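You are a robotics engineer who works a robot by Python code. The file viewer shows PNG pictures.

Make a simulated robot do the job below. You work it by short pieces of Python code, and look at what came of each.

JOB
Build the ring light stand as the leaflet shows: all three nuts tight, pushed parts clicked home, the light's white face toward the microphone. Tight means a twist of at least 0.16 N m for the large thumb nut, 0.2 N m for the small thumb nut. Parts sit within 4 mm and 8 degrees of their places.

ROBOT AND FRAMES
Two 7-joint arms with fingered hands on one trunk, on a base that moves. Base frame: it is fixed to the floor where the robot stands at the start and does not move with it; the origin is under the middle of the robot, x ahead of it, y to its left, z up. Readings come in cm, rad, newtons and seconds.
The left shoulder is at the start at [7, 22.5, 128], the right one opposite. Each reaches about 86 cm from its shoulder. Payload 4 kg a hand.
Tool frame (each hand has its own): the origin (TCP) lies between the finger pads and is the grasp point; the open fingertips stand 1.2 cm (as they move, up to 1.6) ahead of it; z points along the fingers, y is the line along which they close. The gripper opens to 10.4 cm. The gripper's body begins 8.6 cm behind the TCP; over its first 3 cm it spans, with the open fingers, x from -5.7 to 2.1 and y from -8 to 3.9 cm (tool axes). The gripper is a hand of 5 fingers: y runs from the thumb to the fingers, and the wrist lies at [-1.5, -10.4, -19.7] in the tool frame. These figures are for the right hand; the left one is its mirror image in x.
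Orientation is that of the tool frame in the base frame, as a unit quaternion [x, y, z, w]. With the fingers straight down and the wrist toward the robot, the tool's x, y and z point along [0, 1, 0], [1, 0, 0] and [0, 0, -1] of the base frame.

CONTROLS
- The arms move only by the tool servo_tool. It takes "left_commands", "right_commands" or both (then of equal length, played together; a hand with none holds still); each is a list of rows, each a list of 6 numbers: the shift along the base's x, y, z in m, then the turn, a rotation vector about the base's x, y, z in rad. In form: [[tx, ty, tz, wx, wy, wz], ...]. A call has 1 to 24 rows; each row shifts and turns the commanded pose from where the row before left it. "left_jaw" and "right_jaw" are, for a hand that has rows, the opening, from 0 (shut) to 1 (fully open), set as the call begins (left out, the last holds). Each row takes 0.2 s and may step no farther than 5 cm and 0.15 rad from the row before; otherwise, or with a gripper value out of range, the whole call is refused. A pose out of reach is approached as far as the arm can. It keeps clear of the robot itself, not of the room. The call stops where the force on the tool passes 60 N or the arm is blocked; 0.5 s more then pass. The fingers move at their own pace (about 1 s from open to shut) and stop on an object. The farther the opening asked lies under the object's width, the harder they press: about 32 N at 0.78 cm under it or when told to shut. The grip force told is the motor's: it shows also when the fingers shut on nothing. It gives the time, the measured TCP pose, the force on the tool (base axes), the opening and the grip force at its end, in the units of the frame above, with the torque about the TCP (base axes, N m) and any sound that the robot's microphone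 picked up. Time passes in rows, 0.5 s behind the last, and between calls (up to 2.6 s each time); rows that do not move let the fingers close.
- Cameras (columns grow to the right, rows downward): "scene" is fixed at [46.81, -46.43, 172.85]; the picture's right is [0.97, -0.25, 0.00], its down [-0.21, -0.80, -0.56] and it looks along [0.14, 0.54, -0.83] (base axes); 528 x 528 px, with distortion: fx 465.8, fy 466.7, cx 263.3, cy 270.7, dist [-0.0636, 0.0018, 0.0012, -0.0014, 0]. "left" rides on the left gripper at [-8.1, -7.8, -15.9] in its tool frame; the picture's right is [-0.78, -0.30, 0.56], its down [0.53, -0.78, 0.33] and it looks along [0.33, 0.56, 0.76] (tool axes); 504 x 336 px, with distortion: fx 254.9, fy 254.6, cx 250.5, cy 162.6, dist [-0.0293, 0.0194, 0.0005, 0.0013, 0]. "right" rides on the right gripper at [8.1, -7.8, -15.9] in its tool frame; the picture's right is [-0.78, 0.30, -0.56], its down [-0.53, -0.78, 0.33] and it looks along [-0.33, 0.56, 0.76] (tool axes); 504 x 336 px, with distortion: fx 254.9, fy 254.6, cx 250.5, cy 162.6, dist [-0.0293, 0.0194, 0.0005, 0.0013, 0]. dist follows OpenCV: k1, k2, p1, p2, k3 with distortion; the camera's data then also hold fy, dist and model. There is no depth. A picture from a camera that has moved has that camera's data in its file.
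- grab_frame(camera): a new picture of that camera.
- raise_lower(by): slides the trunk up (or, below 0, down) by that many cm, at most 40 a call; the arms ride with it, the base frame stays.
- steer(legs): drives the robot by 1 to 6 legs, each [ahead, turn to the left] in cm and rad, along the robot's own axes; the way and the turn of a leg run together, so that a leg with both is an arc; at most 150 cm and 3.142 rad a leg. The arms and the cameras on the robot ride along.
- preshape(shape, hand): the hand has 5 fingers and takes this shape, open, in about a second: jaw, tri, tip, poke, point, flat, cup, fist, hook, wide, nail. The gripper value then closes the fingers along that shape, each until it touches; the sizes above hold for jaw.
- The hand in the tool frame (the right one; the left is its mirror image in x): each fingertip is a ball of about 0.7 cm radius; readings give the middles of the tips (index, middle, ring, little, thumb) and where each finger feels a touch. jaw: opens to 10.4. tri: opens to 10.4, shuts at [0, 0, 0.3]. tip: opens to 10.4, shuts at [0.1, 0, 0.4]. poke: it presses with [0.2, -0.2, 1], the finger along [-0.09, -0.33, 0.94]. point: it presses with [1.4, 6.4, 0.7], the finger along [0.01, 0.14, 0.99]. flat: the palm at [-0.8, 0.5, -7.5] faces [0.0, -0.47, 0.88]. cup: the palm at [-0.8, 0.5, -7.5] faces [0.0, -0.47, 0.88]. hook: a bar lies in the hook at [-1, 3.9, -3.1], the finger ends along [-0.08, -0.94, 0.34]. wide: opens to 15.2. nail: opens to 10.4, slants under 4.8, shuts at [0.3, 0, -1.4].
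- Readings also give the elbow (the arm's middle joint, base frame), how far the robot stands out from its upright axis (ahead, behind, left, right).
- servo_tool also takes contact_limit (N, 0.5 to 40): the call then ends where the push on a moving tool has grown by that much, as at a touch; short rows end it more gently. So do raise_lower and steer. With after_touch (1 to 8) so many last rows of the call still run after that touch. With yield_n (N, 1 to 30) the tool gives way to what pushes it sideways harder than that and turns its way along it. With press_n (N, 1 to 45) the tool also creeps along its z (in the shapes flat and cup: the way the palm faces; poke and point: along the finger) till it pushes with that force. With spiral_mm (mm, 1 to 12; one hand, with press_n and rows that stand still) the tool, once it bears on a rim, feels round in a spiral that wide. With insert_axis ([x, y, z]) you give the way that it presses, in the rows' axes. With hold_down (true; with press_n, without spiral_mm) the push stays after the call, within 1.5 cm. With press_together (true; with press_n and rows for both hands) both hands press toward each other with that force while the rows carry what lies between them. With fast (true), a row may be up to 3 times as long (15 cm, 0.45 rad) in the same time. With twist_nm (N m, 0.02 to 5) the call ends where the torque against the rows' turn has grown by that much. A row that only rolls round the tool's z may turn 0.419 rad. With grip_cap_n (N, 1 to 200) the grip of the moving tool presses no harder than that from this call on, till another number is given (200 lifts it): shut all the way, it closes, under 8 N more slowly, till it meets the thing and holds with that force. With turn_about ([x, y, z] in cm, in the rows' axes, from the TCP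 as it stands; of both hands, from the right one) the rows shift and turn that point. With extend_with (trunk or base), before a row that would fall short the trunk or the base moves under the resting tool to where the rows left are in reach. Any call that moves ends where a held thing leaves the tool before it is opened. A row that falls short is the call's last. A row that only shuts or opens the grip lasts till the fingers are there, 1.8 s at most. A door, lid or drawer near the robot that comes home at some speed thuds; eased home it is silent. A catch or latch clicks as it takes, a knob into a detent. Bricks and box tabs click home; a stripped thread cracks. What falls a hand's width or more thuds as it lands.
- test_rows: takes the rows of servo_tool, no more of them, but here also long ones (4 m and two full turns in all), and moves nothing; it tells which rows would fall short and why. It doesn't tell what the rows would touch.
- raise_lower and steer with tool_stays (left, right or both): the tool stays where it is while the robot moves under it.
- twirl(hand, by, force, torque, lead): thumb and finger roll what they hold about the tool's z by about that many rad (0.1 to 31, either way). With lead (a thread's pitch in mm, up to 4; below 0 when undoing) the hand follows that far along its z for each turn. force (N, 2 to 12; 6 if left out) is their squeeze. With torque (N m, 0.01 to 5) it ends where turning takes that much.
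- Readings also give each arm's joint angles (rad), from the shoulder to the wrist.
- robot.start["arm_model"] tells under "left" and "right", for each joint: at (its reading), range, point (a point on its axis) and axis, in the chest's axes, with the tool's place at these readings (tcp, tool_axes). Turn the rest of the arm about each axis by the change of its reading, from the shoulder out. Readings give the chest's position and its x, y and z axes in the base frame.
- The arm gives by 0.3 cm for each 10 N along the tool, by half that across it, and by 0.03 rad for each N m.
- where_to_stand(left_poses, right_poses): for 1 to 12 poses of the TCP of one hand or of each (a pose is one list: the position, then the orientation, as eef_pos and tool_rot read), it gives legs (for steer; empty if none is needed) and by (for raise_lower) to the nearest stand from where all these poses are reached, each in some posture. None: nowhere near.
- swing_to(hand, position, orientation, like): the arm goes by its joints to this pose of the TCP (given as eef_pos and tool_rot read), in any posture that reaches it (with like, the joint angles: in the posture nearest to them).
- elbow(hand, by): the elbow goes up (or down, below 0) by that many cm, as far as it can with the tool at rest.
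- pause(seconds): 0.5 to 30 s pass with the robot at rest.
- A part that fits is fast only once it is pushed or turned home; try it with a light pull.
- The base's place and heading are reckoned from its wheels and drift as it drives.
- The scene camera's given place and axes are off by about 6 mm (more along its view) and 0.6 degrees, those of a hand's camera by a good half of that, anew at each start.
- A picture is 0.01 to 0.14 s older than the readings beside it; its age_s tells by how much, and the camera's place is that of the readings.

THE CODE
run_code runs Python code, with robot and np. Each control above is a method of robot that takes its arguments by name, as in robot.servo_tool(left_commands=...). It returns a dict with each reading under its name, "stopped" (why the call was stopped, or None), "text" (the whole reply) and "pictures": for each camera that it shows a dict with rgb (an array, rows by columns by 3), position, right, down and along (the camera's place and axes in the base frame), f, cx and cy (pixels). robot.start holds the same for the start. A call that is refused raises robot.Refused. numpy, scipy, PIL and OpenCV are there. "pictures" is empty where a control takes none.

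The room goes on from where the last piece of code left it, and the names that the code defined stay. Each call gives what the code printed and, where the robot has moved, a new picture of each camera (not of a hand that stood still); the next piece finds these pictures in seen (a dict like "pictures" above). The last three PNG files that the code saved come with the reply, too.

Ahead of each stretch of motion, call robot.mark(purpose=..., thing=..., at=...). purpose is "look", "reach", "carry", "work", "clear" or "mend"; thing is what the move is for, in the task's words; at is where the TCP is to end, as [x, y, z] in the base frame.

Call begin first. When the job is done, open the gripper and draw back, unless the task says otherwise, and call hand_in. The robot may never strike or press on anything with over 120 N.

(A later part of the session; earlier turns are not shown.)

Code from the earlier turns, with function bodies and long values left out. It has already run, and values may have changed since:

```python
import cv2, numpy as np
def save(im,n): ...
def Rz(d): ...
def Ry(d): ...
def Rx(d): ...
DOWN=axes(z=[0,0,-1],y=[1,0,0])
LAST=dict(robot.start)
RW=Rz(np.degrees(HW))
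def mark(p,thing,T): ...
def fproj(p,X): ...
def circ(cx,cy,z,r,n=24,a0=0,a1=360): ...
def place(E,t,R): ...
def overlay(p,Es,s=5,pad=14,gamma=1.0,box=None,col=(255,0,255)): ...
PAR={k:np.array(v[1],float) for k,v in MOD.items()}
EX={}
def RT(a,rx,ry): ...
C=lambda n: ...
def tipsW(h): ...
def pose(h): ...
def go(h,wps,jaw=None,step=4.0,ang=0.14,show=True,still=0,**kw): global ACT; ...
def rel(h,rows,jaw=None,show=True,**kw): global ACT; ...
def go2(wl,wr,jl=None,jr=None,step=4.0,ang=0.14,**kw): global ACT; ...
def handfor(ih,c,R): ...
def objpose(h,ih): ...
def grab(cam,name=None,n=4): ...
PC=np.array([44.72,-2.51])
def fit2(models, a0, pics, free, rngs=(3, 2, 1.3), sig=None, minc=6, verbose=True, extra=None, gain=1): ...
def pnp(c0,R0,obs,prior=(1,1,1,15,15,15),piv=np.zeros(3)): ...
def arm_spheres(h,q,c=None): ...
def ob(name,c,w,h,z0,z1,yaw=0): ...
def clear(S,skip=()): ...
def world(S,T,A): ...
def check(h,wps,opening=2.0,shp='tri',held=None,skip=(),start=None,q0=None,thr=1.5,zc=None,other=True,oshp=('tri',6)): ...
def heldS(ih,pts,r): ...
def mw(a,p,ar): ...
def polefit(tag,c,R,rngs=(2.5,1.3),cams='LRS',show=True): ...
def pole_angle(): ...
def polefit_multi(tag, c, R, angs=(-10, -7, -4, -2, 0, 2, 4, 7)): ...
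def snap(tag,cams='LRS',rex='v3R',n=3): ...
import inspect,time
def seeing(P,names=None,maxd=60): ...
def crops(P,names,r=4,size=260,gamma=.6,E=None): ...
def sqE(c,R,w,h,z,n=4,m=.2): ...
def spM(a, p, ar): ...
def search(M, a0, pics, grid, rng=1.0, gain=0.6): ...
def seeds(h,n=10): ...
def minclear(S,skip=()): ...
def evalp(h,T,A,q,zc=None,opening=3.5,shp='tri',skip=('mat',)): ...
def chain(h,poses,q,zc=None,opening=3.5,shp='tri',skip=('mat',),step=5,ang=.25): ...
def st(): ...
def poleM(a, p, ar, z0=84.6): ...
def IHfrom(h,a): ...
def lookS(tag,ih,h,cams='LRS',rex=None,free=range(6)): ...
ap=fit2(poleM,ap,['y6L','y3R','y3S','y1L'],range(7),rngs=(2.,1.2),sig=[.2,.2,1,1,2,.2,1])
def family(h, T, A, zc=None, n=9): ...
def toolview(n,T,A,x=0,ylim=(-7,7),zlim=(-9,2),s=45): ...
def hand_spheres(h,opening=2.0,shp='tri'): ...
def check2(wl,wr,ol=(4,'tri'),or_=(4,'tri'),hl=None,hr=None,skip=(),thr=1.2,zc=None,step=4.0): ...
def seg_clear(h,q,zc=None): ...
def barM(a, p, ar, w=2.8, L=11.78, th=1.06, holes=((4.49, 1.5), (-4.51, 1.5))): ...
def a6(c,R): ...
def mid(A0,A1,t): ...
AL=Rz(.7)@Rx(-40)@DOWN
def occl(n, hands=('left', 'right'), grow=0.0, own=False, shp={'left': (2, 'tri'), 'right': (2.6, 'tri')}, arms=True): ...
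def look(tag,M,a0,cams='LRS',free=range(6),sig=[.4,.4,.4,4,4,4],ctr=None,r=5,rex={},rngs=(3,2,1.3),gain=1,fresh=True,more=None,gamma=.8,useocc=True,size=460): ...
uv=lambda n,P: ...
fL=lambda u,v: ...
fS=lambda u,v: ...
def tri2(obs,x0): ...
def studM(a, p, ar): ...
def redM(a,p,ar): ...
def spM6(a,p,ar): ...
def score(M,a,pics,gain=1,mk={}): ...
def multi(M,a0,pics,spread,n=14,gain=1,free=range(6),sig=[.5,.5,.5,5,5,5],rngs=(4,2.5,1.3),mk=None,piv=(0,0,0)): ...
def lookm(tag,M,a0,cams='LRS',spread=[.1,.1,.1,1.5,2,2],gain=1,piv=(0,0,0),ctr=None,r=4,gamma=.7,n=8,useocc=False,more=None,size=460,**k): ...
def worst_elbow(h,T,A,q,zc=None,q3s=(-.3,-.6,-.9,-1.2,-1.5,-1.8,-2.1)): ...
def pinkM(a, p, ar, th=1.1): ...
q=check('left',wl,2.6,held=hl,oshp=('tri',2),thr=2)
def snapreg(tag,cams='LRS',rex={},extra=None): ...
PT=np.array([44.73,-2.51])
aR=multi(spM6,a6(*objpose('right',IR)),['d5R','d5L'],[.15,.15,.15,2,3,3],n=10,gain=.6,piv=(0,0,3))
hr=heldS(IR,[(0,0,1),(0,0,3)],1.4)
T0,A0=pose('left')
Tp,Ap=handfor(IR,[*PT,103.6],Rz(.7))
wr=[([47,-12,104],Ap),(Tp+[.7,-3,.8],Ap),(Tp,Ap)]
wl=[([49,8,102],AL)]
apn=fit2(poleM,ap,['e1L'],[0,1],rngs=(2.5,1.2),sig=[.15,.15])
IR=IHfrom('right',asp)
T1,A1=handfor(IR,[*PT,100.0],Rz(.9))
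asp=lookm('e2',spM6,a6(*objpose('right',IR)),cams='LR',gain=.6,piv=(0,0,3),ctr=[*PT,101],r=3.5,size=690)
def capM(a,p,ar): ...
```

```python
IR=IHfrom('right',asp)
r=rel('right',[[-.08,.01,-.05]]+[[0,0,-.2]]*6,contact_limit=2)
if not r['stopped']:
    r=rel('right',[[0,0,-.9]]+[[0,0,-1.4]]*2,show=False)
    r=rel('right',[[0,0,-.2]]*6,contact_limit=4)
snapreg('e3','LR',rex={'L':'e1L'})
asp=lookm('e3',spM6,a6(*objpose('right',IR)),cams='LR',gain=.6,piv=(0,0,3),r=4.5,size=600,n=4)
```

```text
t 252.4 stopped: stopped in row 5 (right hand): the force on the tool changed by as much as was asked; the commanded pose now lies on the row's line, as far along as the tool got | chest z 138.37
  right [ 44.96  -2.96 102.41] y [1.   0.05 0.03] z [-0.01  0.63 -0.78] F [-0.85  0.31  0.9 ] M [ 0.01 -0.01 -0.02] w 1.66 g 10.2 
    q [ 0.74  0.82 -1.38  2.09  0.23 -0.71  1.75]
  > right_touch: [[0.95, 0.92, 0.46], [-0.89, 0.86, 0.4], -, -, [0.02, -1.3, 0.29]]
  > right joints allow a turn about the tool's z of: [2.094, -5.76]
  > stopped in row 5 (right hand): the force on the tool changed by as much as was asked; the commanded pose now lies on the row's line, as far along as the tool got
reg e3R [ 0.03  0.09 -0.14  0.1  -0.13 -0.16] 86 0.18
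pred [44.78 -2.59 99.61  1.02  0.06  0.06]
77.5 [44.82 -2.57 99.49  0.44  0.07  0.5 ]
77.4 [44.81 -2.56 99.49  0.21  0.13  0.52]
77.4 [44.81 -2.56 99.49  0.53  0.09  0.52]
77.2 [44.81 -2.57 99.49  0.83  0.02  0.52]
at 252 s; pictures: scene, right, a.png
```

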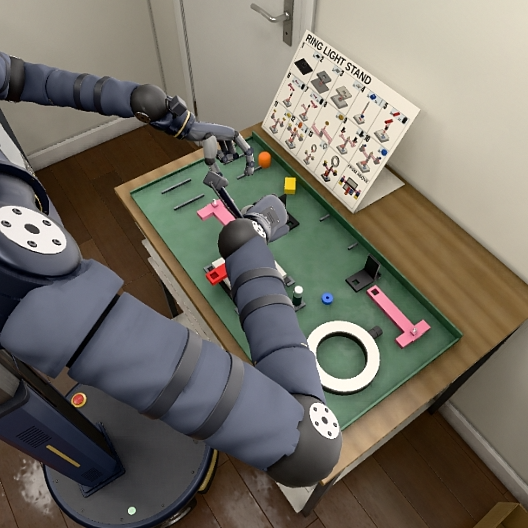

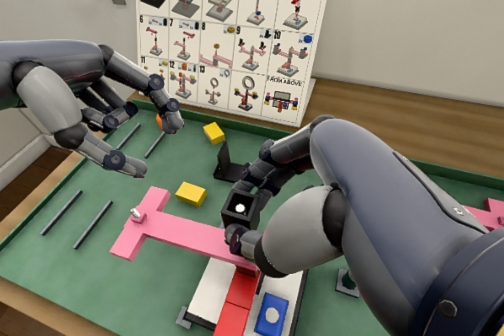

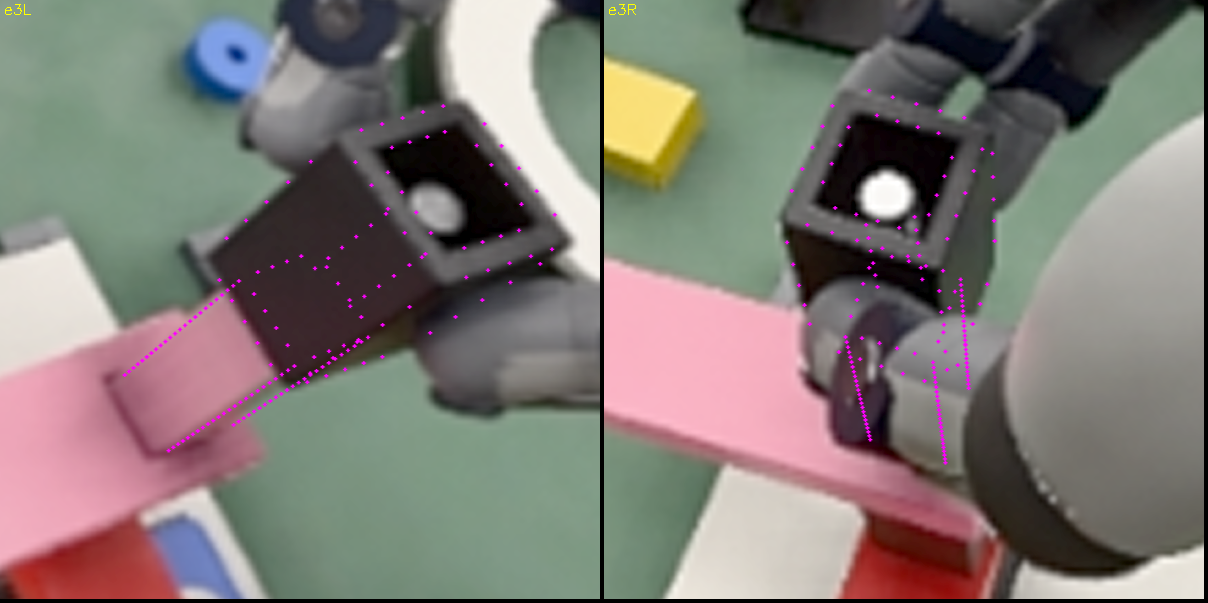

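```python
def capM(a,p,ar):return circ(a[0],a[1],a[2],a[3],16)
def cropuv(n,P,r,size,X,Y):
    p=C(n);uv=fproj(p,np.array([P],float))[0];k=r*p['f']/((np.array(P)-p['position'])@p['along']);s=size/(2*k);return uv-k+(np.array([X,Y])+.5)/s-.5
P,e=tri2([('e3L',cropuv('e3L',asp[:3],4.5,600,437,208)),('e3R',cropuv('e3R',asp[:3],4.5,600,886-604,195))],[*PT,102.8]);print(P,e)
cp=fit2(capM,[*P,.38],['e3L','e3R'],range(4),rngs=(2,1.2),sig=[.3,.3,.3,.1])
Rs=RT(*asp[3:6]);print('cap in spacer frame',Rs.T@(cp[:3]-asp[:3]))
```

```text
[ 44.75  -2.56 102.99] 0.3320376892907291
fit [ 44.76  -2.56 102.99   0.31] n [16, 16] med [0.21, 0.22]
cap in spacer frame [-0.09  0.01  3.49]
at 252 s; pictures: none, as the robot has not moved
```

```python
IR=IHfrom('right',asp)
r=rel('right',[[-.05,0,0],[-.04,0,-.03],[0,0,-.1]]+[[0,0,-.2]]*4,contact_limit=2.5)
if not r['stopped']:
    r=rel('right',[[0,0,-.9]]+[[0,0,-1.3]]*2,show=False)
    r=rel('right',[[0,0,-.2]]*6,contact_limit=4)
snapreg('e4','LR',rex={'L':'e1L'})
asp=lookm('e4',spM6,a6(*objpose('right',IR)),cams='LR',gain=.6,piv=(0,0,3),r=4.5,size=600,n=4)
```

```text
t 254.2 stopped: None | chest z 138.37
  right [ 44.92  -2.95 101.53] y [1.   0.05 0.03] z [-0.01  0.63 -0.78] F [-0.34  0.23  0.2 ] M [ 0.01 -0.03  0.01] w 1.66 g 9.7 
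    q [ 0.72  0.82 -1.38  2.07  0.21 -0.69  1.75]
  > right_touch: [[0.89, 0.92, 0.45], [-0.96, 0.77, 0.38], -, -, [-0.03, -1.21, 0.27]]
  > right joints allow a turn about the tool's z of: [2.094, -5.76]
t 256.9 stopped: stopped in row 6 (right hand): the force on the tool changed by as much as was asked; the commanded pose now lies on the row's line, as far along as the tool got | chest z 138.37
  right [44.84 -2.74 97.35] y [1.   0.05 0.03] z [-0.01  0.63 -0.78] F [1.72 0.33 1.4 ] M [ 0.01 -0.01 -0.01] w 1.7 g 10.2 
    q [ 0.63  0.78 -1.36  1.96  0.12 -0.62  1.76]
  > right_touch: [[0.91, 1.09, 0.43], [-0.88, 0.94, 0.44], -, -, [0.02, -1.29, 0.32]]
  > right joints allow a turn about the tool's z of: [2.269, -5.76]
  > stopped in row 6 (right hand): the force on the tool changed by as much as was asked; the commanded pose now lies on the row's line, as far along as the tool got
reg e4R [ 0.07  0.   -0.13 -0.01 -0.1  -0.04] 135 0.28
pred [44.7  -2.34 94.43  0.44  0.07  0.5 ]
67.1 [44.75 -2.53 94.41  1.1  -0.53 -0.02]
51.3 [44.73 -2.61 94.31  2.   -4.7   0.57]
51.1 [44.73 -2.63 94.27  2.1  -4.82  0.77]
48.7 [44.7  -2.6  94.31  2.72 -4.74  0.88]
at 257 s; pictures: scene, right, a.png
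```

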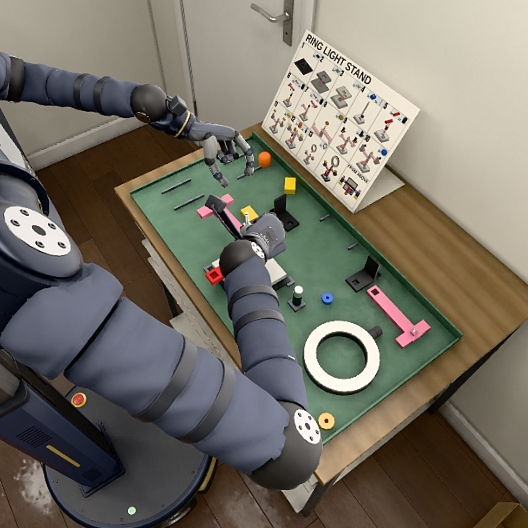

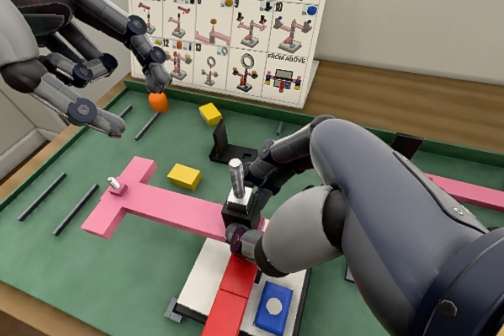

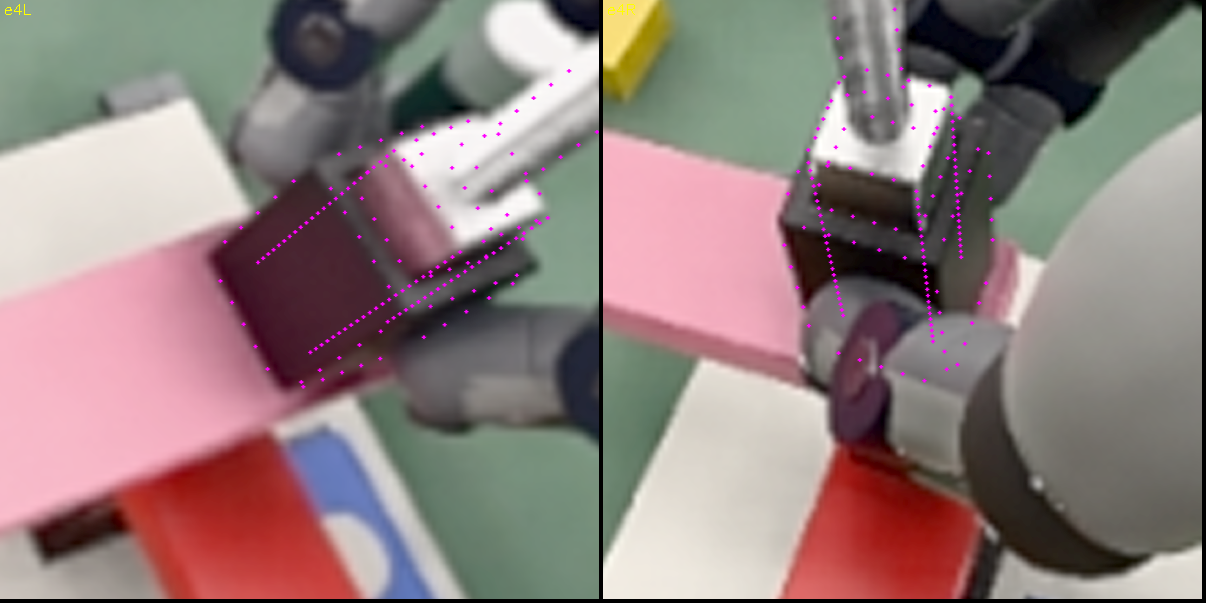

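```python
ob('spC',PC,2.1,2.1,94.4,98.4);POLEZ=98.7
pB=PAR['pinkB'];RB=Rz(pB[3]);hB=np.array([pB[0],pB[1],80.7])
APB=Rz(pB[3]-180)@Rx(4)@Ry(0)@DOWN;sB=5.6
GB=hB+RB@[0,sB,0];GB[2]=81.68;GB=GB-APB@[0,-.1,.36];print(GB)
T0,A0=pose('right')
wr=[(T0,A0),(T0-A0[:,2]*3.5,A0,2),([60,-22,94],APB),(GB+[0,0,6],APB),(GB+[0,0,3],APB,2)]
q=check('right',wr,4.3,thr=2,oshp=('tri',4));check('right',[(GB,APB)],3.8,start=wr[-1],q0=q,thr=2)
mark('clear','spacer',wr[1][0])
r=go('right',wr[:2],jaw=.42,show=False)
mark('reach','pink arm',GB+[0,0,3])
r=go('right',wr[2:],jaw=.365)
snapreg('f1',rex={'L':'e1L'})
print(tipsW('right'))
save(overlay(C('f1R'),st(),2.4,box=(60,60,380,336)),'a.png')
```

```text
[ 65.74 -28.62  82.04]
right n 23 ik err 0.00 q [ 1.    0.58 -1.68  0.9   0.91 -0.37  0.86] margin 0.47 j 4 other arm 9.0 elbow [ 31.3  -39.08 122.8 ]
    pole 1.3 at 0 [-0.0, -2.8, 0.3]
    stud 1.7 at 1 [0.9, 2.7, 0.4]
    pinkL 1.8 at 0 [-0.9, 2.7, 0.4]
    spC 0.9 at 0 [-0.0, -2.8, 0.3]
Traceback (most recent call last):
  File "code174", line 7, in <module>
    q=check('right',wr,4.3,thr=2,oshp=('tri',4));check('right',[(GB,APB)],3.8,start=wr[-1],q0=q,thr=2)
                                                 ~~~~~^^^^^^^^^^^^^^^^^^^^^^^^^^^^^^^^^^^^^^^^^^^^^^^^
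  File "code80", line 50, in check
    T0,A0=pose(h) if start is None else start;ps=path(T0,A0,wps,2.0,0.1);q=np.array(LAST[h+'_joint angles'] if q0 is None else q0)
    ^^^^^
ValueError: too many values to unpack (expected 2)
at 257 s; pictures: none, as the robot has not moved
```

```python
check('right',[(GB,APB)],3.8,start=wr[-1][:2],q0=q,thr=2)
mark('clear','spacer',wr[1][0])
r=go('right',wr[:2],jaw=.42,show=False)
mark('reach','pink arm',GB+[0,0,3])
r=go('right',wr[2:],jaw=.365)
snapreg('f1',rex={'L':'e1L'})
print(tipsW('right'))
save(overlay(C('f1R'),st(),2.4,box=(60,60,380,336)),'a.png')
```

```text
right n 2 ik err 0.00 q [ 0.96  0.5  -1.7   0.74  1.02 -0.29  0.76] margin 0.71 j 4 other arm 25.8 elbow [ 31.68 -36.67 121.12]
    mat 0.1 at 1 [-0.9, 2.4, 0.4]
    backwall 1.7 at 1 [-0.9, 4.0, -2.6]
t 261.4 stopped: None | chest z 138.32
  right [ 65.95 -28.58  84.64] y [ 1.   -0.01  0.  ] z [ 0.    0.07 -1.  ] F [-0.8  -0.45 -0.3 ] M [0.02 0.02 0.03] w 3.82 g 0.0 
    q [ 1.    0.56 -1.68  0.87  0.94 -0.36  0.82]
  > right joints allow a turn about the tool's z of: [1.222, 0.0]
reg f1R [ 0.07 -0.04 -0.05  0.04 -0.09 -0.02] 29 0.33
[[ 68.56 -27.67  84.34]
 [ 68.57 -29.45  84.13]
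 [ 65.26 -31.44  89.92]
 [ 64.98 -32.62  90.55]
 [ 63.23 -28.52  84.25]]
Traceback (most recent call last):
  File "code175", line 8, in <module>
    save(overlay(C('f1R'),st(),2.4,box=(60,60,380,336)),'a.png')
         ~~~~~~~^^^^^^^^^^^^^^^^^^^^^^^^^^^^^^^^^^^^^^^
  File "code13", line 38, in overlay
    for u,v in uv: cv2.circle(c,(int(round(((u-box[0]+.5)*s-.5)*16)),int(round(((v-box[1]+.5)*s-.5)*16))),22,col,-1,cv2.LINE_AA,4)
                   ~~~~~~~~~~^^^^^^^^^^^^^^^^^^^^^^^^^^^^^^^^^^^^^^^^^^^^^^^^^^^^^^^^^^^^^^^^^^^^^^^^^^^^^^^^^^^^^^^^^^^^^^^^^^^^^
cv2.error: OpenCV(4.12.0) :-1: error: (-5:Bad argument) in function 'circle'
> Overload resolution failed:
>  - Can't parse 'center'. Sequence item with index 0 has a wrong type
>  - Can't parse 'center'. Sequence item with index 0 has a wrong type
at 261 s; pictures: scene, right
```

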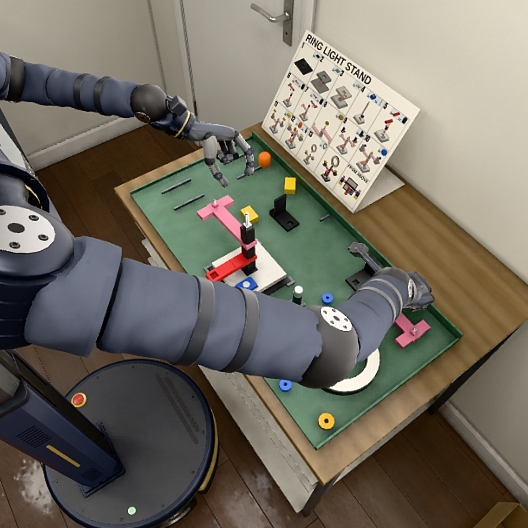

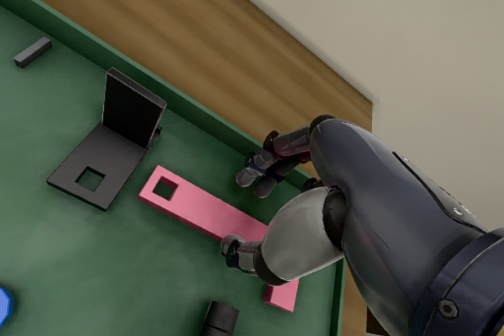

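```python
_ov=overlay
def overlay(p,Es,*a,**k):
    E=np.vstack(Es) if isinstance(Es,list) else Es
    d=(E[:,:3]-p['position']);z=d@p['along'];E=E[(z>2)&(np.linalg.norm(d,axis=1)<2.2*z)]
    if not len(E):E=np.r_[p['position']+p['along']*1e3,0,0,1][None]
    return _ov(p,E,*a,**k)
apk=multi(pinkM,np.r_[hB,pB[3],0,0],['f1R'],[.1,.1,0,1,0,0],n=3,free=[0,1,3],sig=[.3,.3,3])
T,A=pose('right');dx=apk[0]+(RT(apk[3],0,0)@[0,sB,0])[0]-np.mean([tipsW('right')[:2,0].mean(),tipsW('right')[4,0]]);print(dx)
mark('reach','pink arm',T+[dx,0,-2.6])
r=rel('right',[[dx,0,-1.0],[0,0,-.9]],show=False)
r=rel('right',[[0,0,-.2]]*3+[[0,0,-.1]]*3+[[0,0,.06]],contact_limit=1.8,after_touch=1)
r=rel('right',[[0,0,0]],jaw=0.0,grip_cap_n=17)
print(tipsW('right'))
STATIC=['whiteF','yel2','yel1','ring']
grab('right','f2R',3);EX['f2R']=EX['f1R']
apk=multi(pinkM,apk,['f2R'],[.1,.1,0,1,0,0],n=3,free=[0,1,3],sig=[.3,.3,3])
IR=IHfrom('right',apk)
save(crops(apk[:3]+[0,-4,1],['f2R'],r=9,size=600,gamma=.8,E=lambda p:pinkM(apk,p,apk)),'a.png')
```

```text
46.4 [ 65.72 -23.    80.7  179.33   0.     0.  ]
46.4 [ 65.72 -23.    80.7  179.33   0.     0.  ]
46.4 [ 65.72 -23.    80.7  179.32   0.     0.  ]
-0.2399735338222655
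t 264.0 stopped: None | chest z 138.32
  right [ 65.68 -28.87  82.25] y [ 1.   -0.01  0.  ] z [ 0.    0.07 -1.  ] F [-0.28  0.1  -1.  ] M [-0.01  0.    0.  ] w 3.82 g 0.1 
    q [ 0.96  0.52 -1.68  0.77  0.98 -0.3   0.78]
  > right joints allow a turn about the tool's z of: [1.047, 0.0]
t 265.5 stopped: None | chest z 138.32
  right [ 65.64 -28.85  82.27] y [ 1.   -0.01  0.  ] z [ 0.    0.07 -1.  ] F [0.96 0.29 0.5 ] M [ 0.03 -0.03 -0.06] w 2.13 g 17.3 
    q [ 0.96  0.52 -1.68  0.77  0.98 -0.3   0.78]
  > left_mean force: [0.18, 0.11, 0.04]
  > right_mean force: [0.17, -0.04, 0.28]
  > right_touch: [[0.85, 1.14, 0.56], [-0.86, 1.27, 0.36], -, -, [0.0, -1.6, 0.35]]
  > right joints allow a turn about the tool's z of: [1.047, 0.0]
[[ 67.26 -27.87  81.78]
 [ 67.35 -29.73  81.9 ]
 [ 64.88 -31.74  88.04]
 [ 64.84 -32.94  88.62]
 [ 63.55 -28.93  81.99]]
43.4 [ 65.41 -23.15  80.7  181.36   0.     0.  ]
43.4 [ 65.41 -23.15  80.7  181.36   0.     0.  ]
39.1 [ 65.42 -23.14  80.7  181.11   0.     0.  ]
at 266 s; pictures: scene, right, a.png
```

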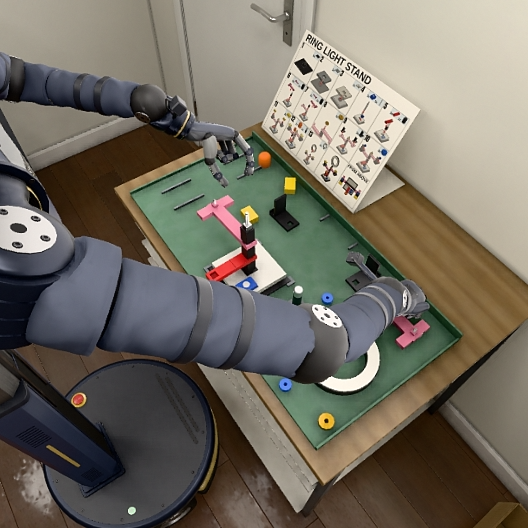

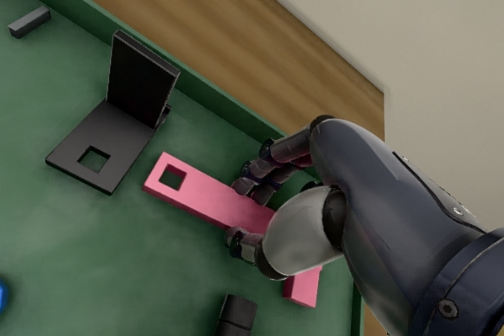

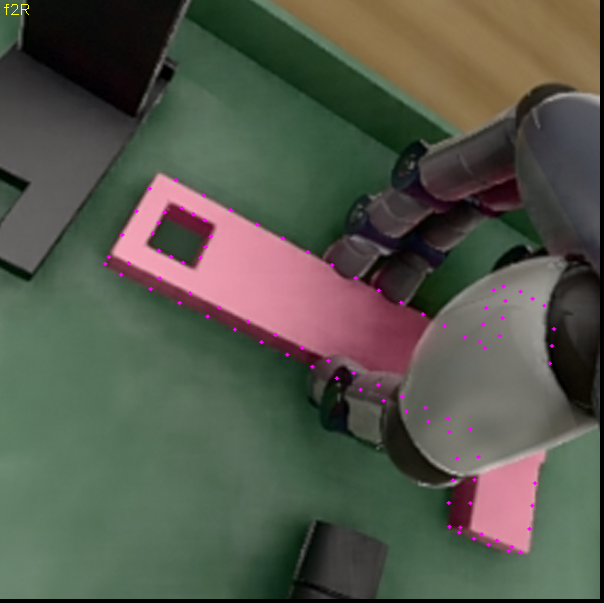

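```python
T,A=pose('right');mark('mend','pink arm',T+[0,0,-.3])
r=rel('right',[[0,0,0],[0,0,-.15],[0,0,-.1],[0,0,-.1],[0,0,-.08],[0,0,.04]],jaw=.31,contact_limit=1.8,after_touch=1)
r=rel('right',[[0,0,0]],jaw=0.0,grip_cap_n=17)
print(tipsW('right'))
grab('right','f3R',3);EX['f3R']=EX['f1R']
apk=multi(pinkM,apk,['f3R'],[.1,.1,0,1,0,0],n=3,free=[0,1,3],sig=[.3,.3,3])
IR=IHfrom('right',apk)
hr=heldS(IR,[(x,y,.5) for x in(-.9,.9) for y in(-.9,2,4,6,8,10)]+[(x,12.5,.5) for x in(-3.5,-2,0,2,3.5)],.7)
Tp,Ap=handfor(IR,[*PT,103.7],Rz(180.6));print(Tp)
T0,A0=pose('right')
wr=[(T0+[0,0,.4],A0),(T0+[0,0,1.4],A0),(T0+[-.5,0,9],A0,3),([52,-14,104.5],Ap),(Tp+[0,-1,.6],Ap),(Tp,Ap)]
q=check('right',wr,2.6,held=hr,oshp=('tri',4),thr=2,skip=('mat',))
```

```text
t 268.4 stopped: None | chest z 138.32
  right [ 65.64 -28.8   81.92] y [ 1.   -0.01  0.  ] z [ 0.    0.07 -1.  ] F [-0.99 -0.39  2.  ] M [0.   0.   0.02] w 3.15 g 0.2 
    q [ 0.96  0.51 -1.68  0.75  0.99 -0.3   0.77]
  > right_touch: [-, [-1.25, 2.11, 1.22], -, -, -]
  > right joints allow a turn about the tool's z of: [1.047, 0.0]
  > a touch in row 5; it went on from row 6
t 269.2 stopped: None | chest z 138.32
  right [ 65.64 -28.75  81.95] y [ 1.   -0.01  0.  ] z [ 0.    0.07 -1.  ] F [0.22 0.03 1.  ] M [-0.   -0.03  0.02] w 2.4 g 16.7 
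    q [ 0.96  0.51 -1.68  0.76  0.99 -0.3   0.77]
  > left_mean force: [0.08, 0.01, -0.09]
  > right_mean force: [0.42, -0.05, 1.41]
  > right_touch: [[0.9, 1.43, 0.39], [-0.91, 1.37, 0.39], -, -, [0.01, -1.39, 0.3]]
  > right joints allow a turn about the tool's z of: [1.047, 0.0]
[[ 67.55 -27.87  81.66]
 [ 67.46 -29.64  81.44]
 [ 64.83 -31.63  87.46]
 [ 64.85 -32.7   88.12]
 [ 63.66 -28.71  81.66]]
40.4 [ 65.62 -23.11  80.7  180.22   0.     0.  ]
40.4 [ 65.62 -23.11  80.7  180.22   0.     0.  ]
40.4 [ 65.62 -23.11  80.7  180.22   0.     0.  ]
[ 44.78  -8.15 104.95]
right n 23 ik err 0.00 q [ 1.09  0.69 -1.57  2.2   0.45 -1.47  1.59] margin 0.29 j 4 other arm 8.4 elbow [ 31.07 -41.88 126.04]
    brB 1.7 at 0 [6.5, 0.8, 1.2]
    stud 0.9 at 22 [6.5, -1.0, 1.2]
at 269 s; pictures: scene, right
```

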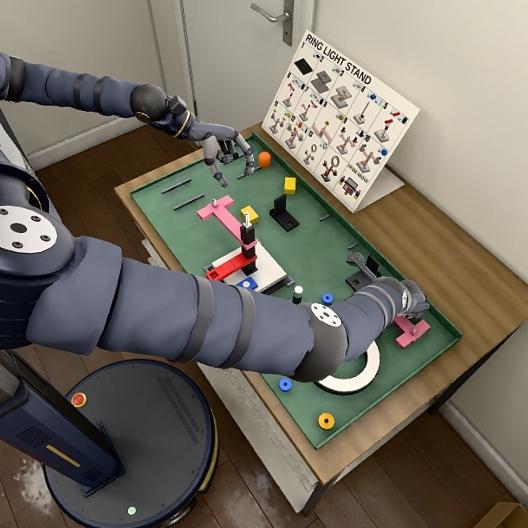

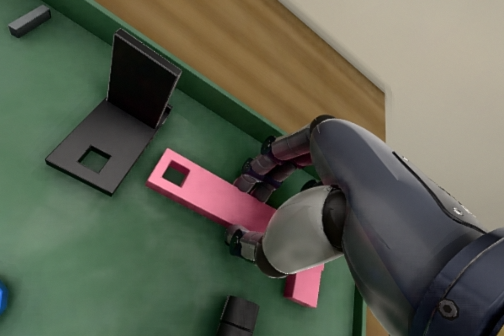

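```python
mark('carry','pink arm',Tp)
r=go('right',wr,step=3)
snapreg('f4',rex={'L':'e1L'})
apk=lookm('f4',pinkM,a6(*objpose('right',IR)),ctr=[*PT,102.5],r=5,n=8,useocc=True,piv=(0,5.6,0),spread=[.1,.1,.1,1,3,1.5])
```

```text
t 273.2 stopped: None | chest z 138.34
  right [ 44.8   -8.19 104.97] y [ 1. -0.  0.] z [ 0.    0.07 -1.  ] F [ 0.54  0.02 -0.5 ] M [ 0.05 -0.01  0.02] w 2.29 g 17.2 
    q [ 1.09  0.68 -1.55  2.2   0.45 -1.48  1.59]
  > right_touch: [[0.83, 1.42, 0.42], [-0.82, 1.38, 0.4], -, -, [-0.04, -1.45, 0.28]]
  > right joints allow a turn about the tool's z of: [1.396, -1.222]
reg f4R [ 0.16  0.14 -0.02 -0.11 -0.08 -0.25] 98 0.14
pred [  44.76   -2.55  103.72 -179.49    0.      0.02]
90.1 [  44.95   -2.37  103.84 -179.69    1.18    0.81]
90.1 [  44.95   -2.37  103.84 -179.69    1.18    0.81]
90.0 [  44.94   -2.37  103.84 -179.69    1.19    0.82]
90.0 [  44.94   -2.37  103.84 -179.68    1.18    0.84]
at 273 s; pictures: scene, right, a.png
```

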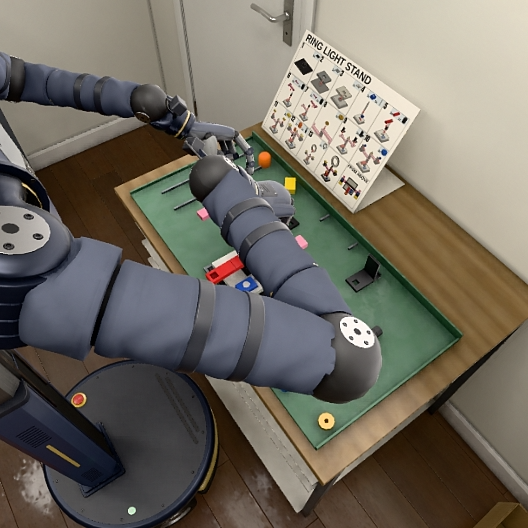

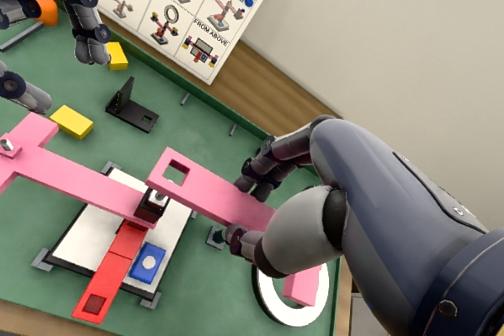

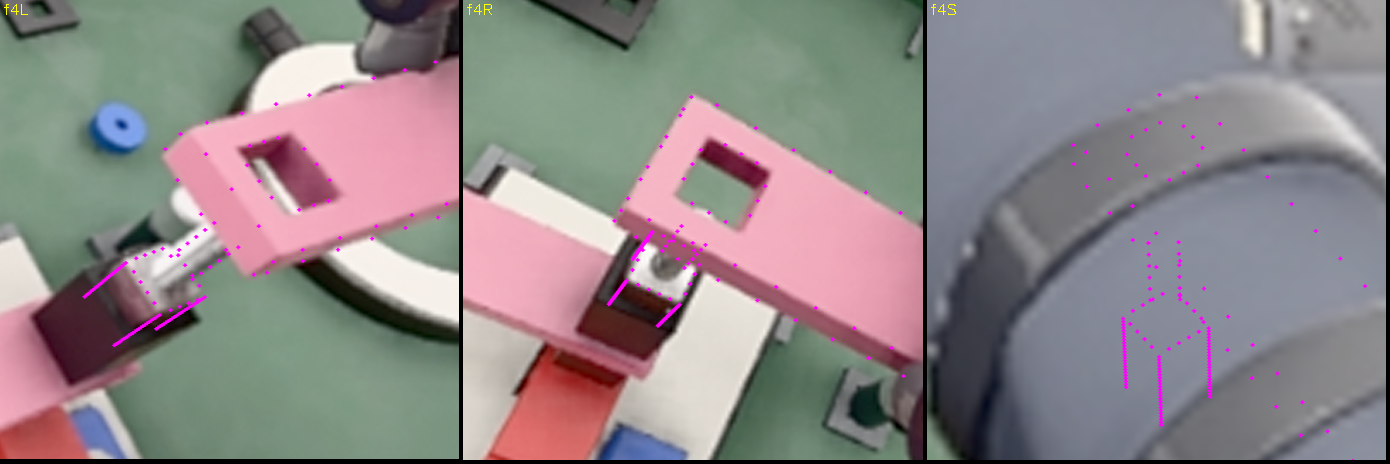

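```python
IR=IHfrom('right',apk);PT=np.array([44.76,-2.55])
T1,A1=handfor(IR,[*PT,100.05],Rz(180.8))
mark('carry','pink arm',handfor(IR,[*PT,98.45],Rz(180.8))[0])
r=go('right',[(T1+[0,0,3.3],A1),(T1,A1,1.1)])
snapreg('f5','LR',rex={'L':'e1L'})
apk=lookm('f5',pinkM,a6(*objpose('right',IR)),cams='LR',ctr=[*PT,101],r=3,n=6,useocc=True,piv=(0,5.6,0),size=690)
cp=fit2(capM,[*PT,102.99,.31],['f5L','f5R'],range(4),rngs=(3,2,1.2),sig=[.3,.3,.3,.05])
print('cap-hole',cp[:2]-apk[:2])
```

```text
t 274.6 stopped: None | chest z 138.37
  right [ 44.66  -8.34 101.3 ] y [1.   0.   0.02] z [ 0.02  0.05 -1.  ] F [ 0.08  0.5  -0.5 ] M [-0.02 -0.02  0.  ] w 2.29 g 17.6 
    q [ 1.04  0.66 -1.62  2.15  0.34 -1.43  1.61]
  > right_touch: [[0.89, 1.32, 0.43], [-0.81, 1.37, 0.35], -, -, [0.04, -1.45, 0.27]]
  > right joints allow a turn about the tool's z of: [1.571, -1.222]
reg f5R [ 0.01  0.2  -0.09 -0.08  0.1  -0.05] 96 0.15
pred [  44.77   -2.54  100.05 -179.2    -0.06    0.  ]
83.5 [  44.56   -2.46   99.79 -178.98   -0.48    0.48]
83.5 [  44.56   -2.46   99.79 -178.98   -0.48    0.48]
83.4 [  44.56   -2.46   99.79 -178.98   -0.45    0.41]
63.9 [  44.65   -2.79   99.62 -178.97    0.15   -0.47]
fit [ 44.82  -2.54 102.97   0.3 ] n [15, 15] med [0.21, 0.09]
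cap-hole [ 0.26 -0.07]
at 275 s; pictures: scene, right, a.png
```

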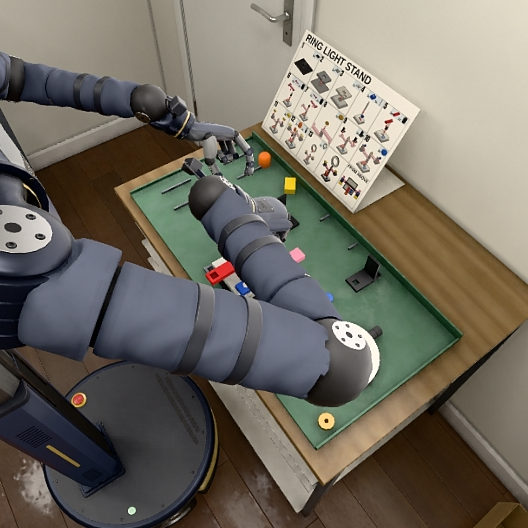

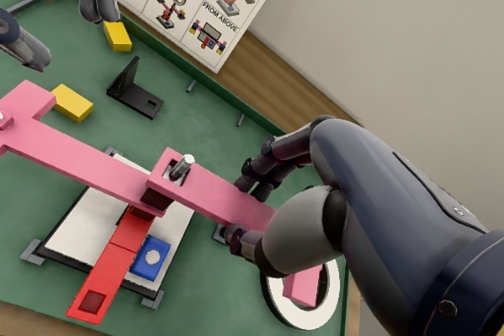

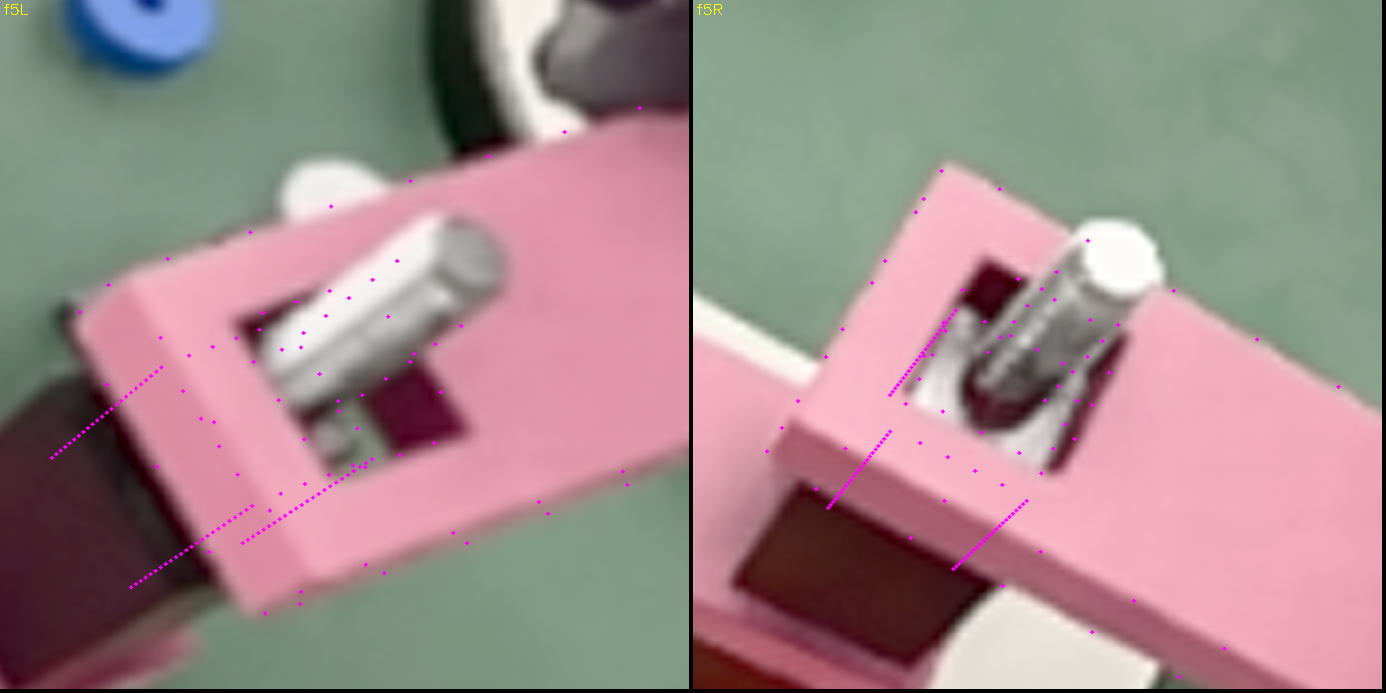

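```python
IR=IHfrom('right',apk)
r=rel('right',[[.14,-.05,0],[.08,-.03,0],[0,0,-.1]]+[[0,0,-.2]]*3,contact_limit=2.5)
snapreg('f6','LR',rex={'L':'e1L'})
apk=lookm('f6',pinkM,a6(*objpose('right',IR)),cams='LR',ctr=[*PT,100.5],r=3,n=12,useocc=True,piv=(0,5.6,0),size=690,spread=[.1,.1,.1,1,3.5,1.5])
cp=fit2(capM,[*PT,102.99,.31],['f6L','f6R'],range(4),rngs=(3,2,1.2),sig=[.3,.3,.3,.05])
print('cap-hole',cp[:2]-apk[:2])
```

```text
t 276.2 stopped: None | chest z 138.37
  right [ 44.87  -8.42 100.63] y [1.   0.   0.01] z [ 0.01  0.05 -1.  ] F [0.16 0.15 0.1 ] M [0.05 0.   0.02] w 2.33 g 17.2 
    q [ 1.03  0.67 -1.63  2.13  0.33 -1.41  1.6 ]
  > right_touch: [[0.9, 1.38, 0.36], [-0.85, 1.43, 0.34], -, -, [-0.04, -1.38, 0.37]]
  > right joints allow a turn about the tool's z of: [1.571, -1.222]
reg f6R [ 0.02  0.12 -0.06 -0.04  0.07 -0.05] 97 0.13
pred [  44.77   -2.54   99.12 -178.98   -0.51    0.53]
84.5 [  44.81   -2.58   99.49 -179.26    2.85    0.31]
84.5 [  44.81   -2.58   99.49 -179.26    2.85    0.31]
84.5 [  44.81   -2.58   99.49 -179.26    2.85    0.31]
84.5 [  44.81   -2.58   99.49 -179.26    2.85    0.31]
fit [ 44.78  -2.52 103.01   0.3 ] n [16, 15] med [0.22, 0.14]
cap-hole [-0.02  0.06]
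at 276 s; pictures: scene, right, a.png
```

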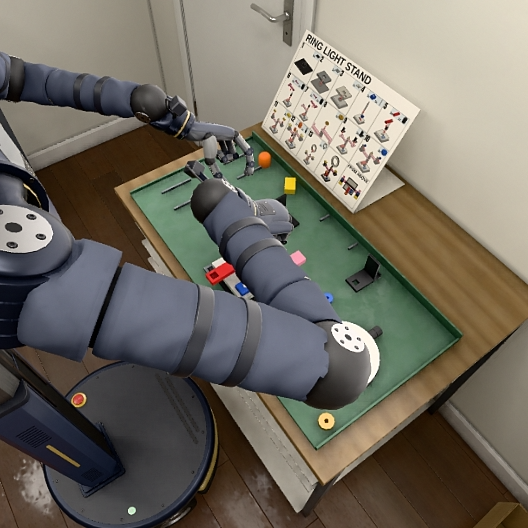

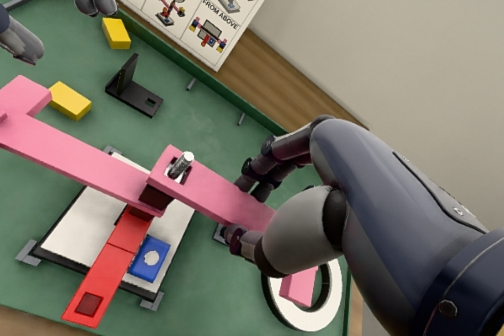

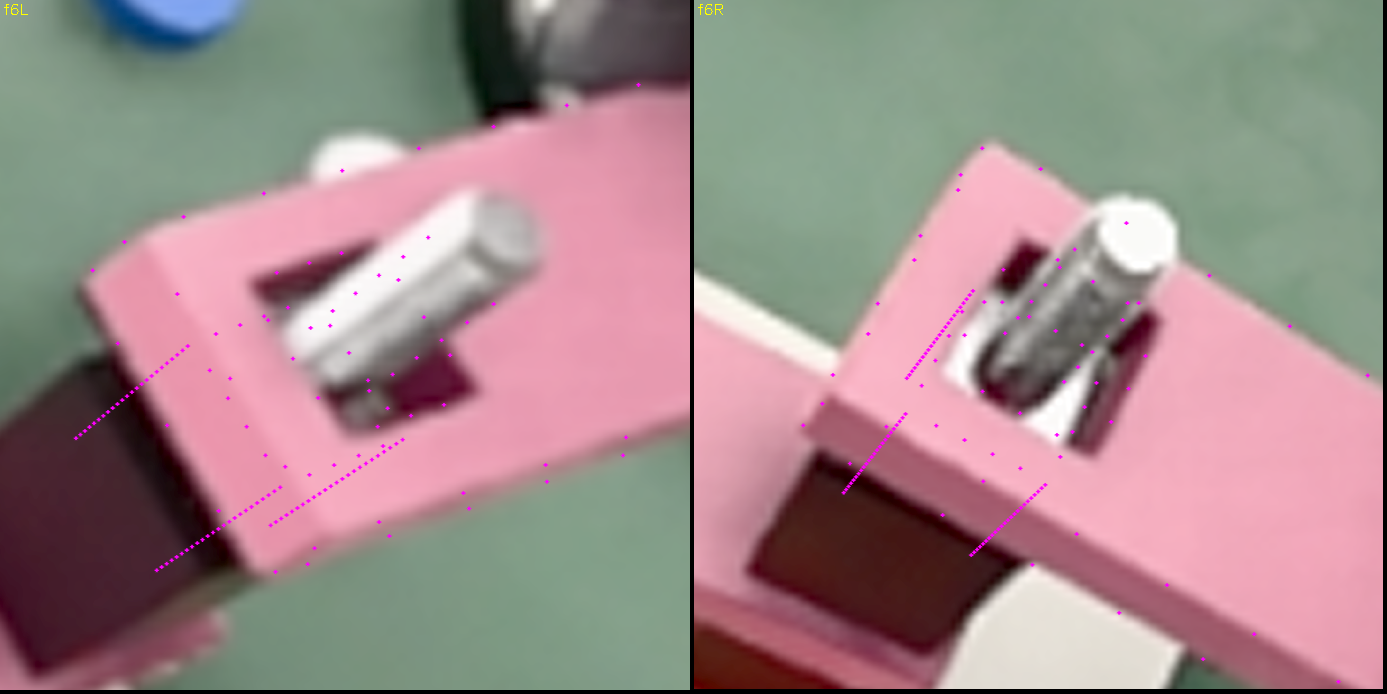

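```python
IR=IHfrom('right',apk);T,A=pose('right');hv=apk[:3]-T
w=np.radians([-3.5,0,0])/3
r=rel('right',[[-.008,.027,-.02,*w]]*3+[[0,0,-.15]]*3+[[0,0,0]]*3,turn_about=hv)
print('mean F',np.array(LAST['right_mean force'])@RW)
snapreg('f7','LR',rex={'L':'e1L'})
apk=lookm('f7',pinkM,a6(*objpose('right',IR)),cams='LR',ctr=[*PT,100.5],r=3,n=12,useocc=True,piv=(0,5.6,0),size=690,spread=[.1,.1,.1,1,3.5,1.5])
```

```text
t 278.1 stopped: None | chest z 138.37
  right [ 44.79  -8.24 100.54] y [1.   0.   0.02] z [ 0.02 -0.02 -1.  ] F [ 0.88 -1.38 -0.9 ] M [0.08 0.   0.  ] w 2.33 g 17.2 
    q [ 1.03  0.62 -1.64  2.11  0.33 -1.49  1.58]
  > left_mean force: [-0.34, -0.25, -0.12]
  > right_mean force: [0.93, -0.49, 0.13]
  > right_touch: [[0.87, 1.35, 0.4], [-0.89, 1.41, 0.4], -, -, [0.03, -1.43, 0.25]]
  > right joints allow a turn about the tool's z of: [1.396, -1.222]
mean F [ 0.71 -0.78  0.13]
reg f7R [ 0.06  0.09 -0.08 -0.04  0.02 -0.06] 93 0.13
pred [  44.73   -2.49   99.01 -179.28   -0.89    0.24]
81.1 [  44.81   -2.53   98.97 -179.73   -1.33    0.39]
81.1 [  44.82   -2.53   98.97 -179.72   -1.31    0.36]
81.1 [  44.81   -2.53   98.97 -179.74   -1.34    0.39]
81.1 [  44.81   -2.53   98.97 -179.74   -1.34    0.41]
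at 278 s; pictures: scene, right, a.png
```

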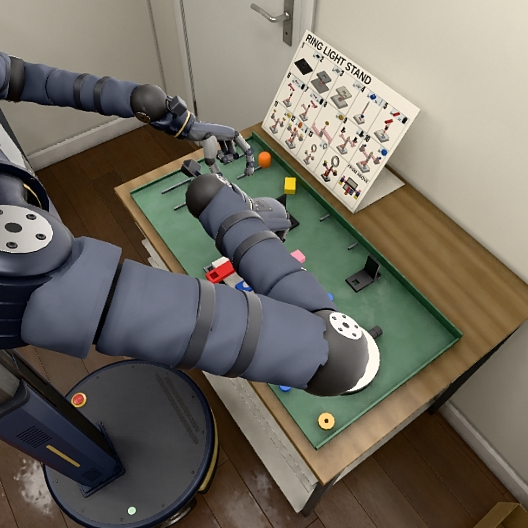

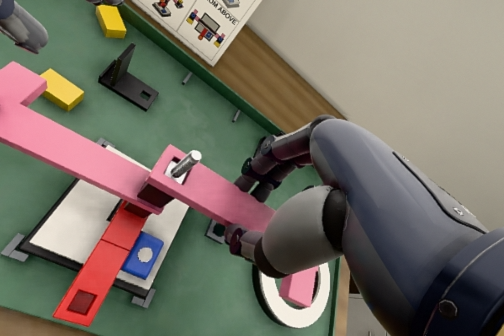

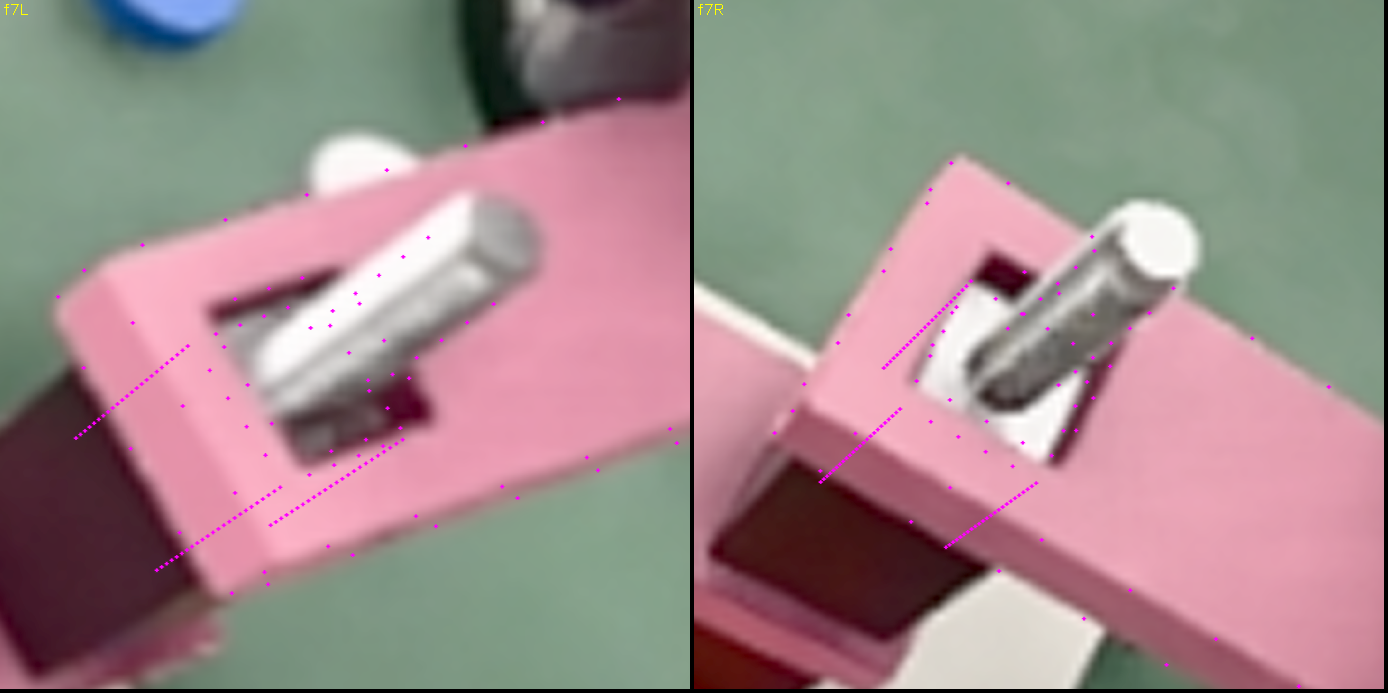

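```python
IR=IHfrom('right',apk);T,A=pose('right');hv=apk[:3]-T
w=np.radians([-1.2,0,.3])/4
r=rel('right',[[.03,-.05,-.1,*w]]+[[0,0,-.2,*w]]*3+[[0,0,0]]*3,turn_about=hv)
print('mean F',np.array(LAST['right_mean force'])@RW)
snapreg('f8','LR',rex={'L':'e1L'})
apk=lookm('f8',pinkM,a6(*objpose('right',IR)),cams='LR',ctr=[*PT,100],r=3,n=12,useocc=True,piv=(0,5.6,0),size=690,spread=[.1,.1,.1,1,3.5,1.5])
```

```text
t 279.8 stopped: None | chest z 138.37
  right [44.8  -8.25 99.88] y [1.   0.01 0.02] z [ 0.02 -0.03 -1.  ] F [ 0.69 -0.14  0.9 ] M [ 0.06  0.02 -0.04] w 2.19 g 16.9 
    q [ 1.03  0.61 -1.64  2.09  0.33 -1.49  1.58]
  > left_mean force: [-0.12, -0.01, 0.26]
  > right_mean force: [0.55, 0.0, 0.33]
  > right_touch: [[0.84, 1.38, 0.39], [-0.9, 1.44, 0.41], -, -, [0.02, -1.34, 0.27]]
  > right joints allow a turn about the tool's z of: [1.396, -1.222]
mean F [ 0.52 -0.19  0.33]
reg f8R [ 0.05  0.1   0.01  0.08  0.02 -0.21] 91 0.13
pred [  44.8    -2.57   98.2  -179.47   -2.42    0.42]
78.2 [  44.84   -2.57   98.41 -179.89   -0.51   -0.04]
78.2 [  44.84   -2.57   98.4  -179.91   -0.56    0.02]
77.2 [  44.84   -2.57   98.39 -179.92   -0.57   -0.05]
77.2 [  44.84   -2.57   98.39 -179.92   -0.58   -0.05]
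at 280 s; pictures: scene, right, a.png
```

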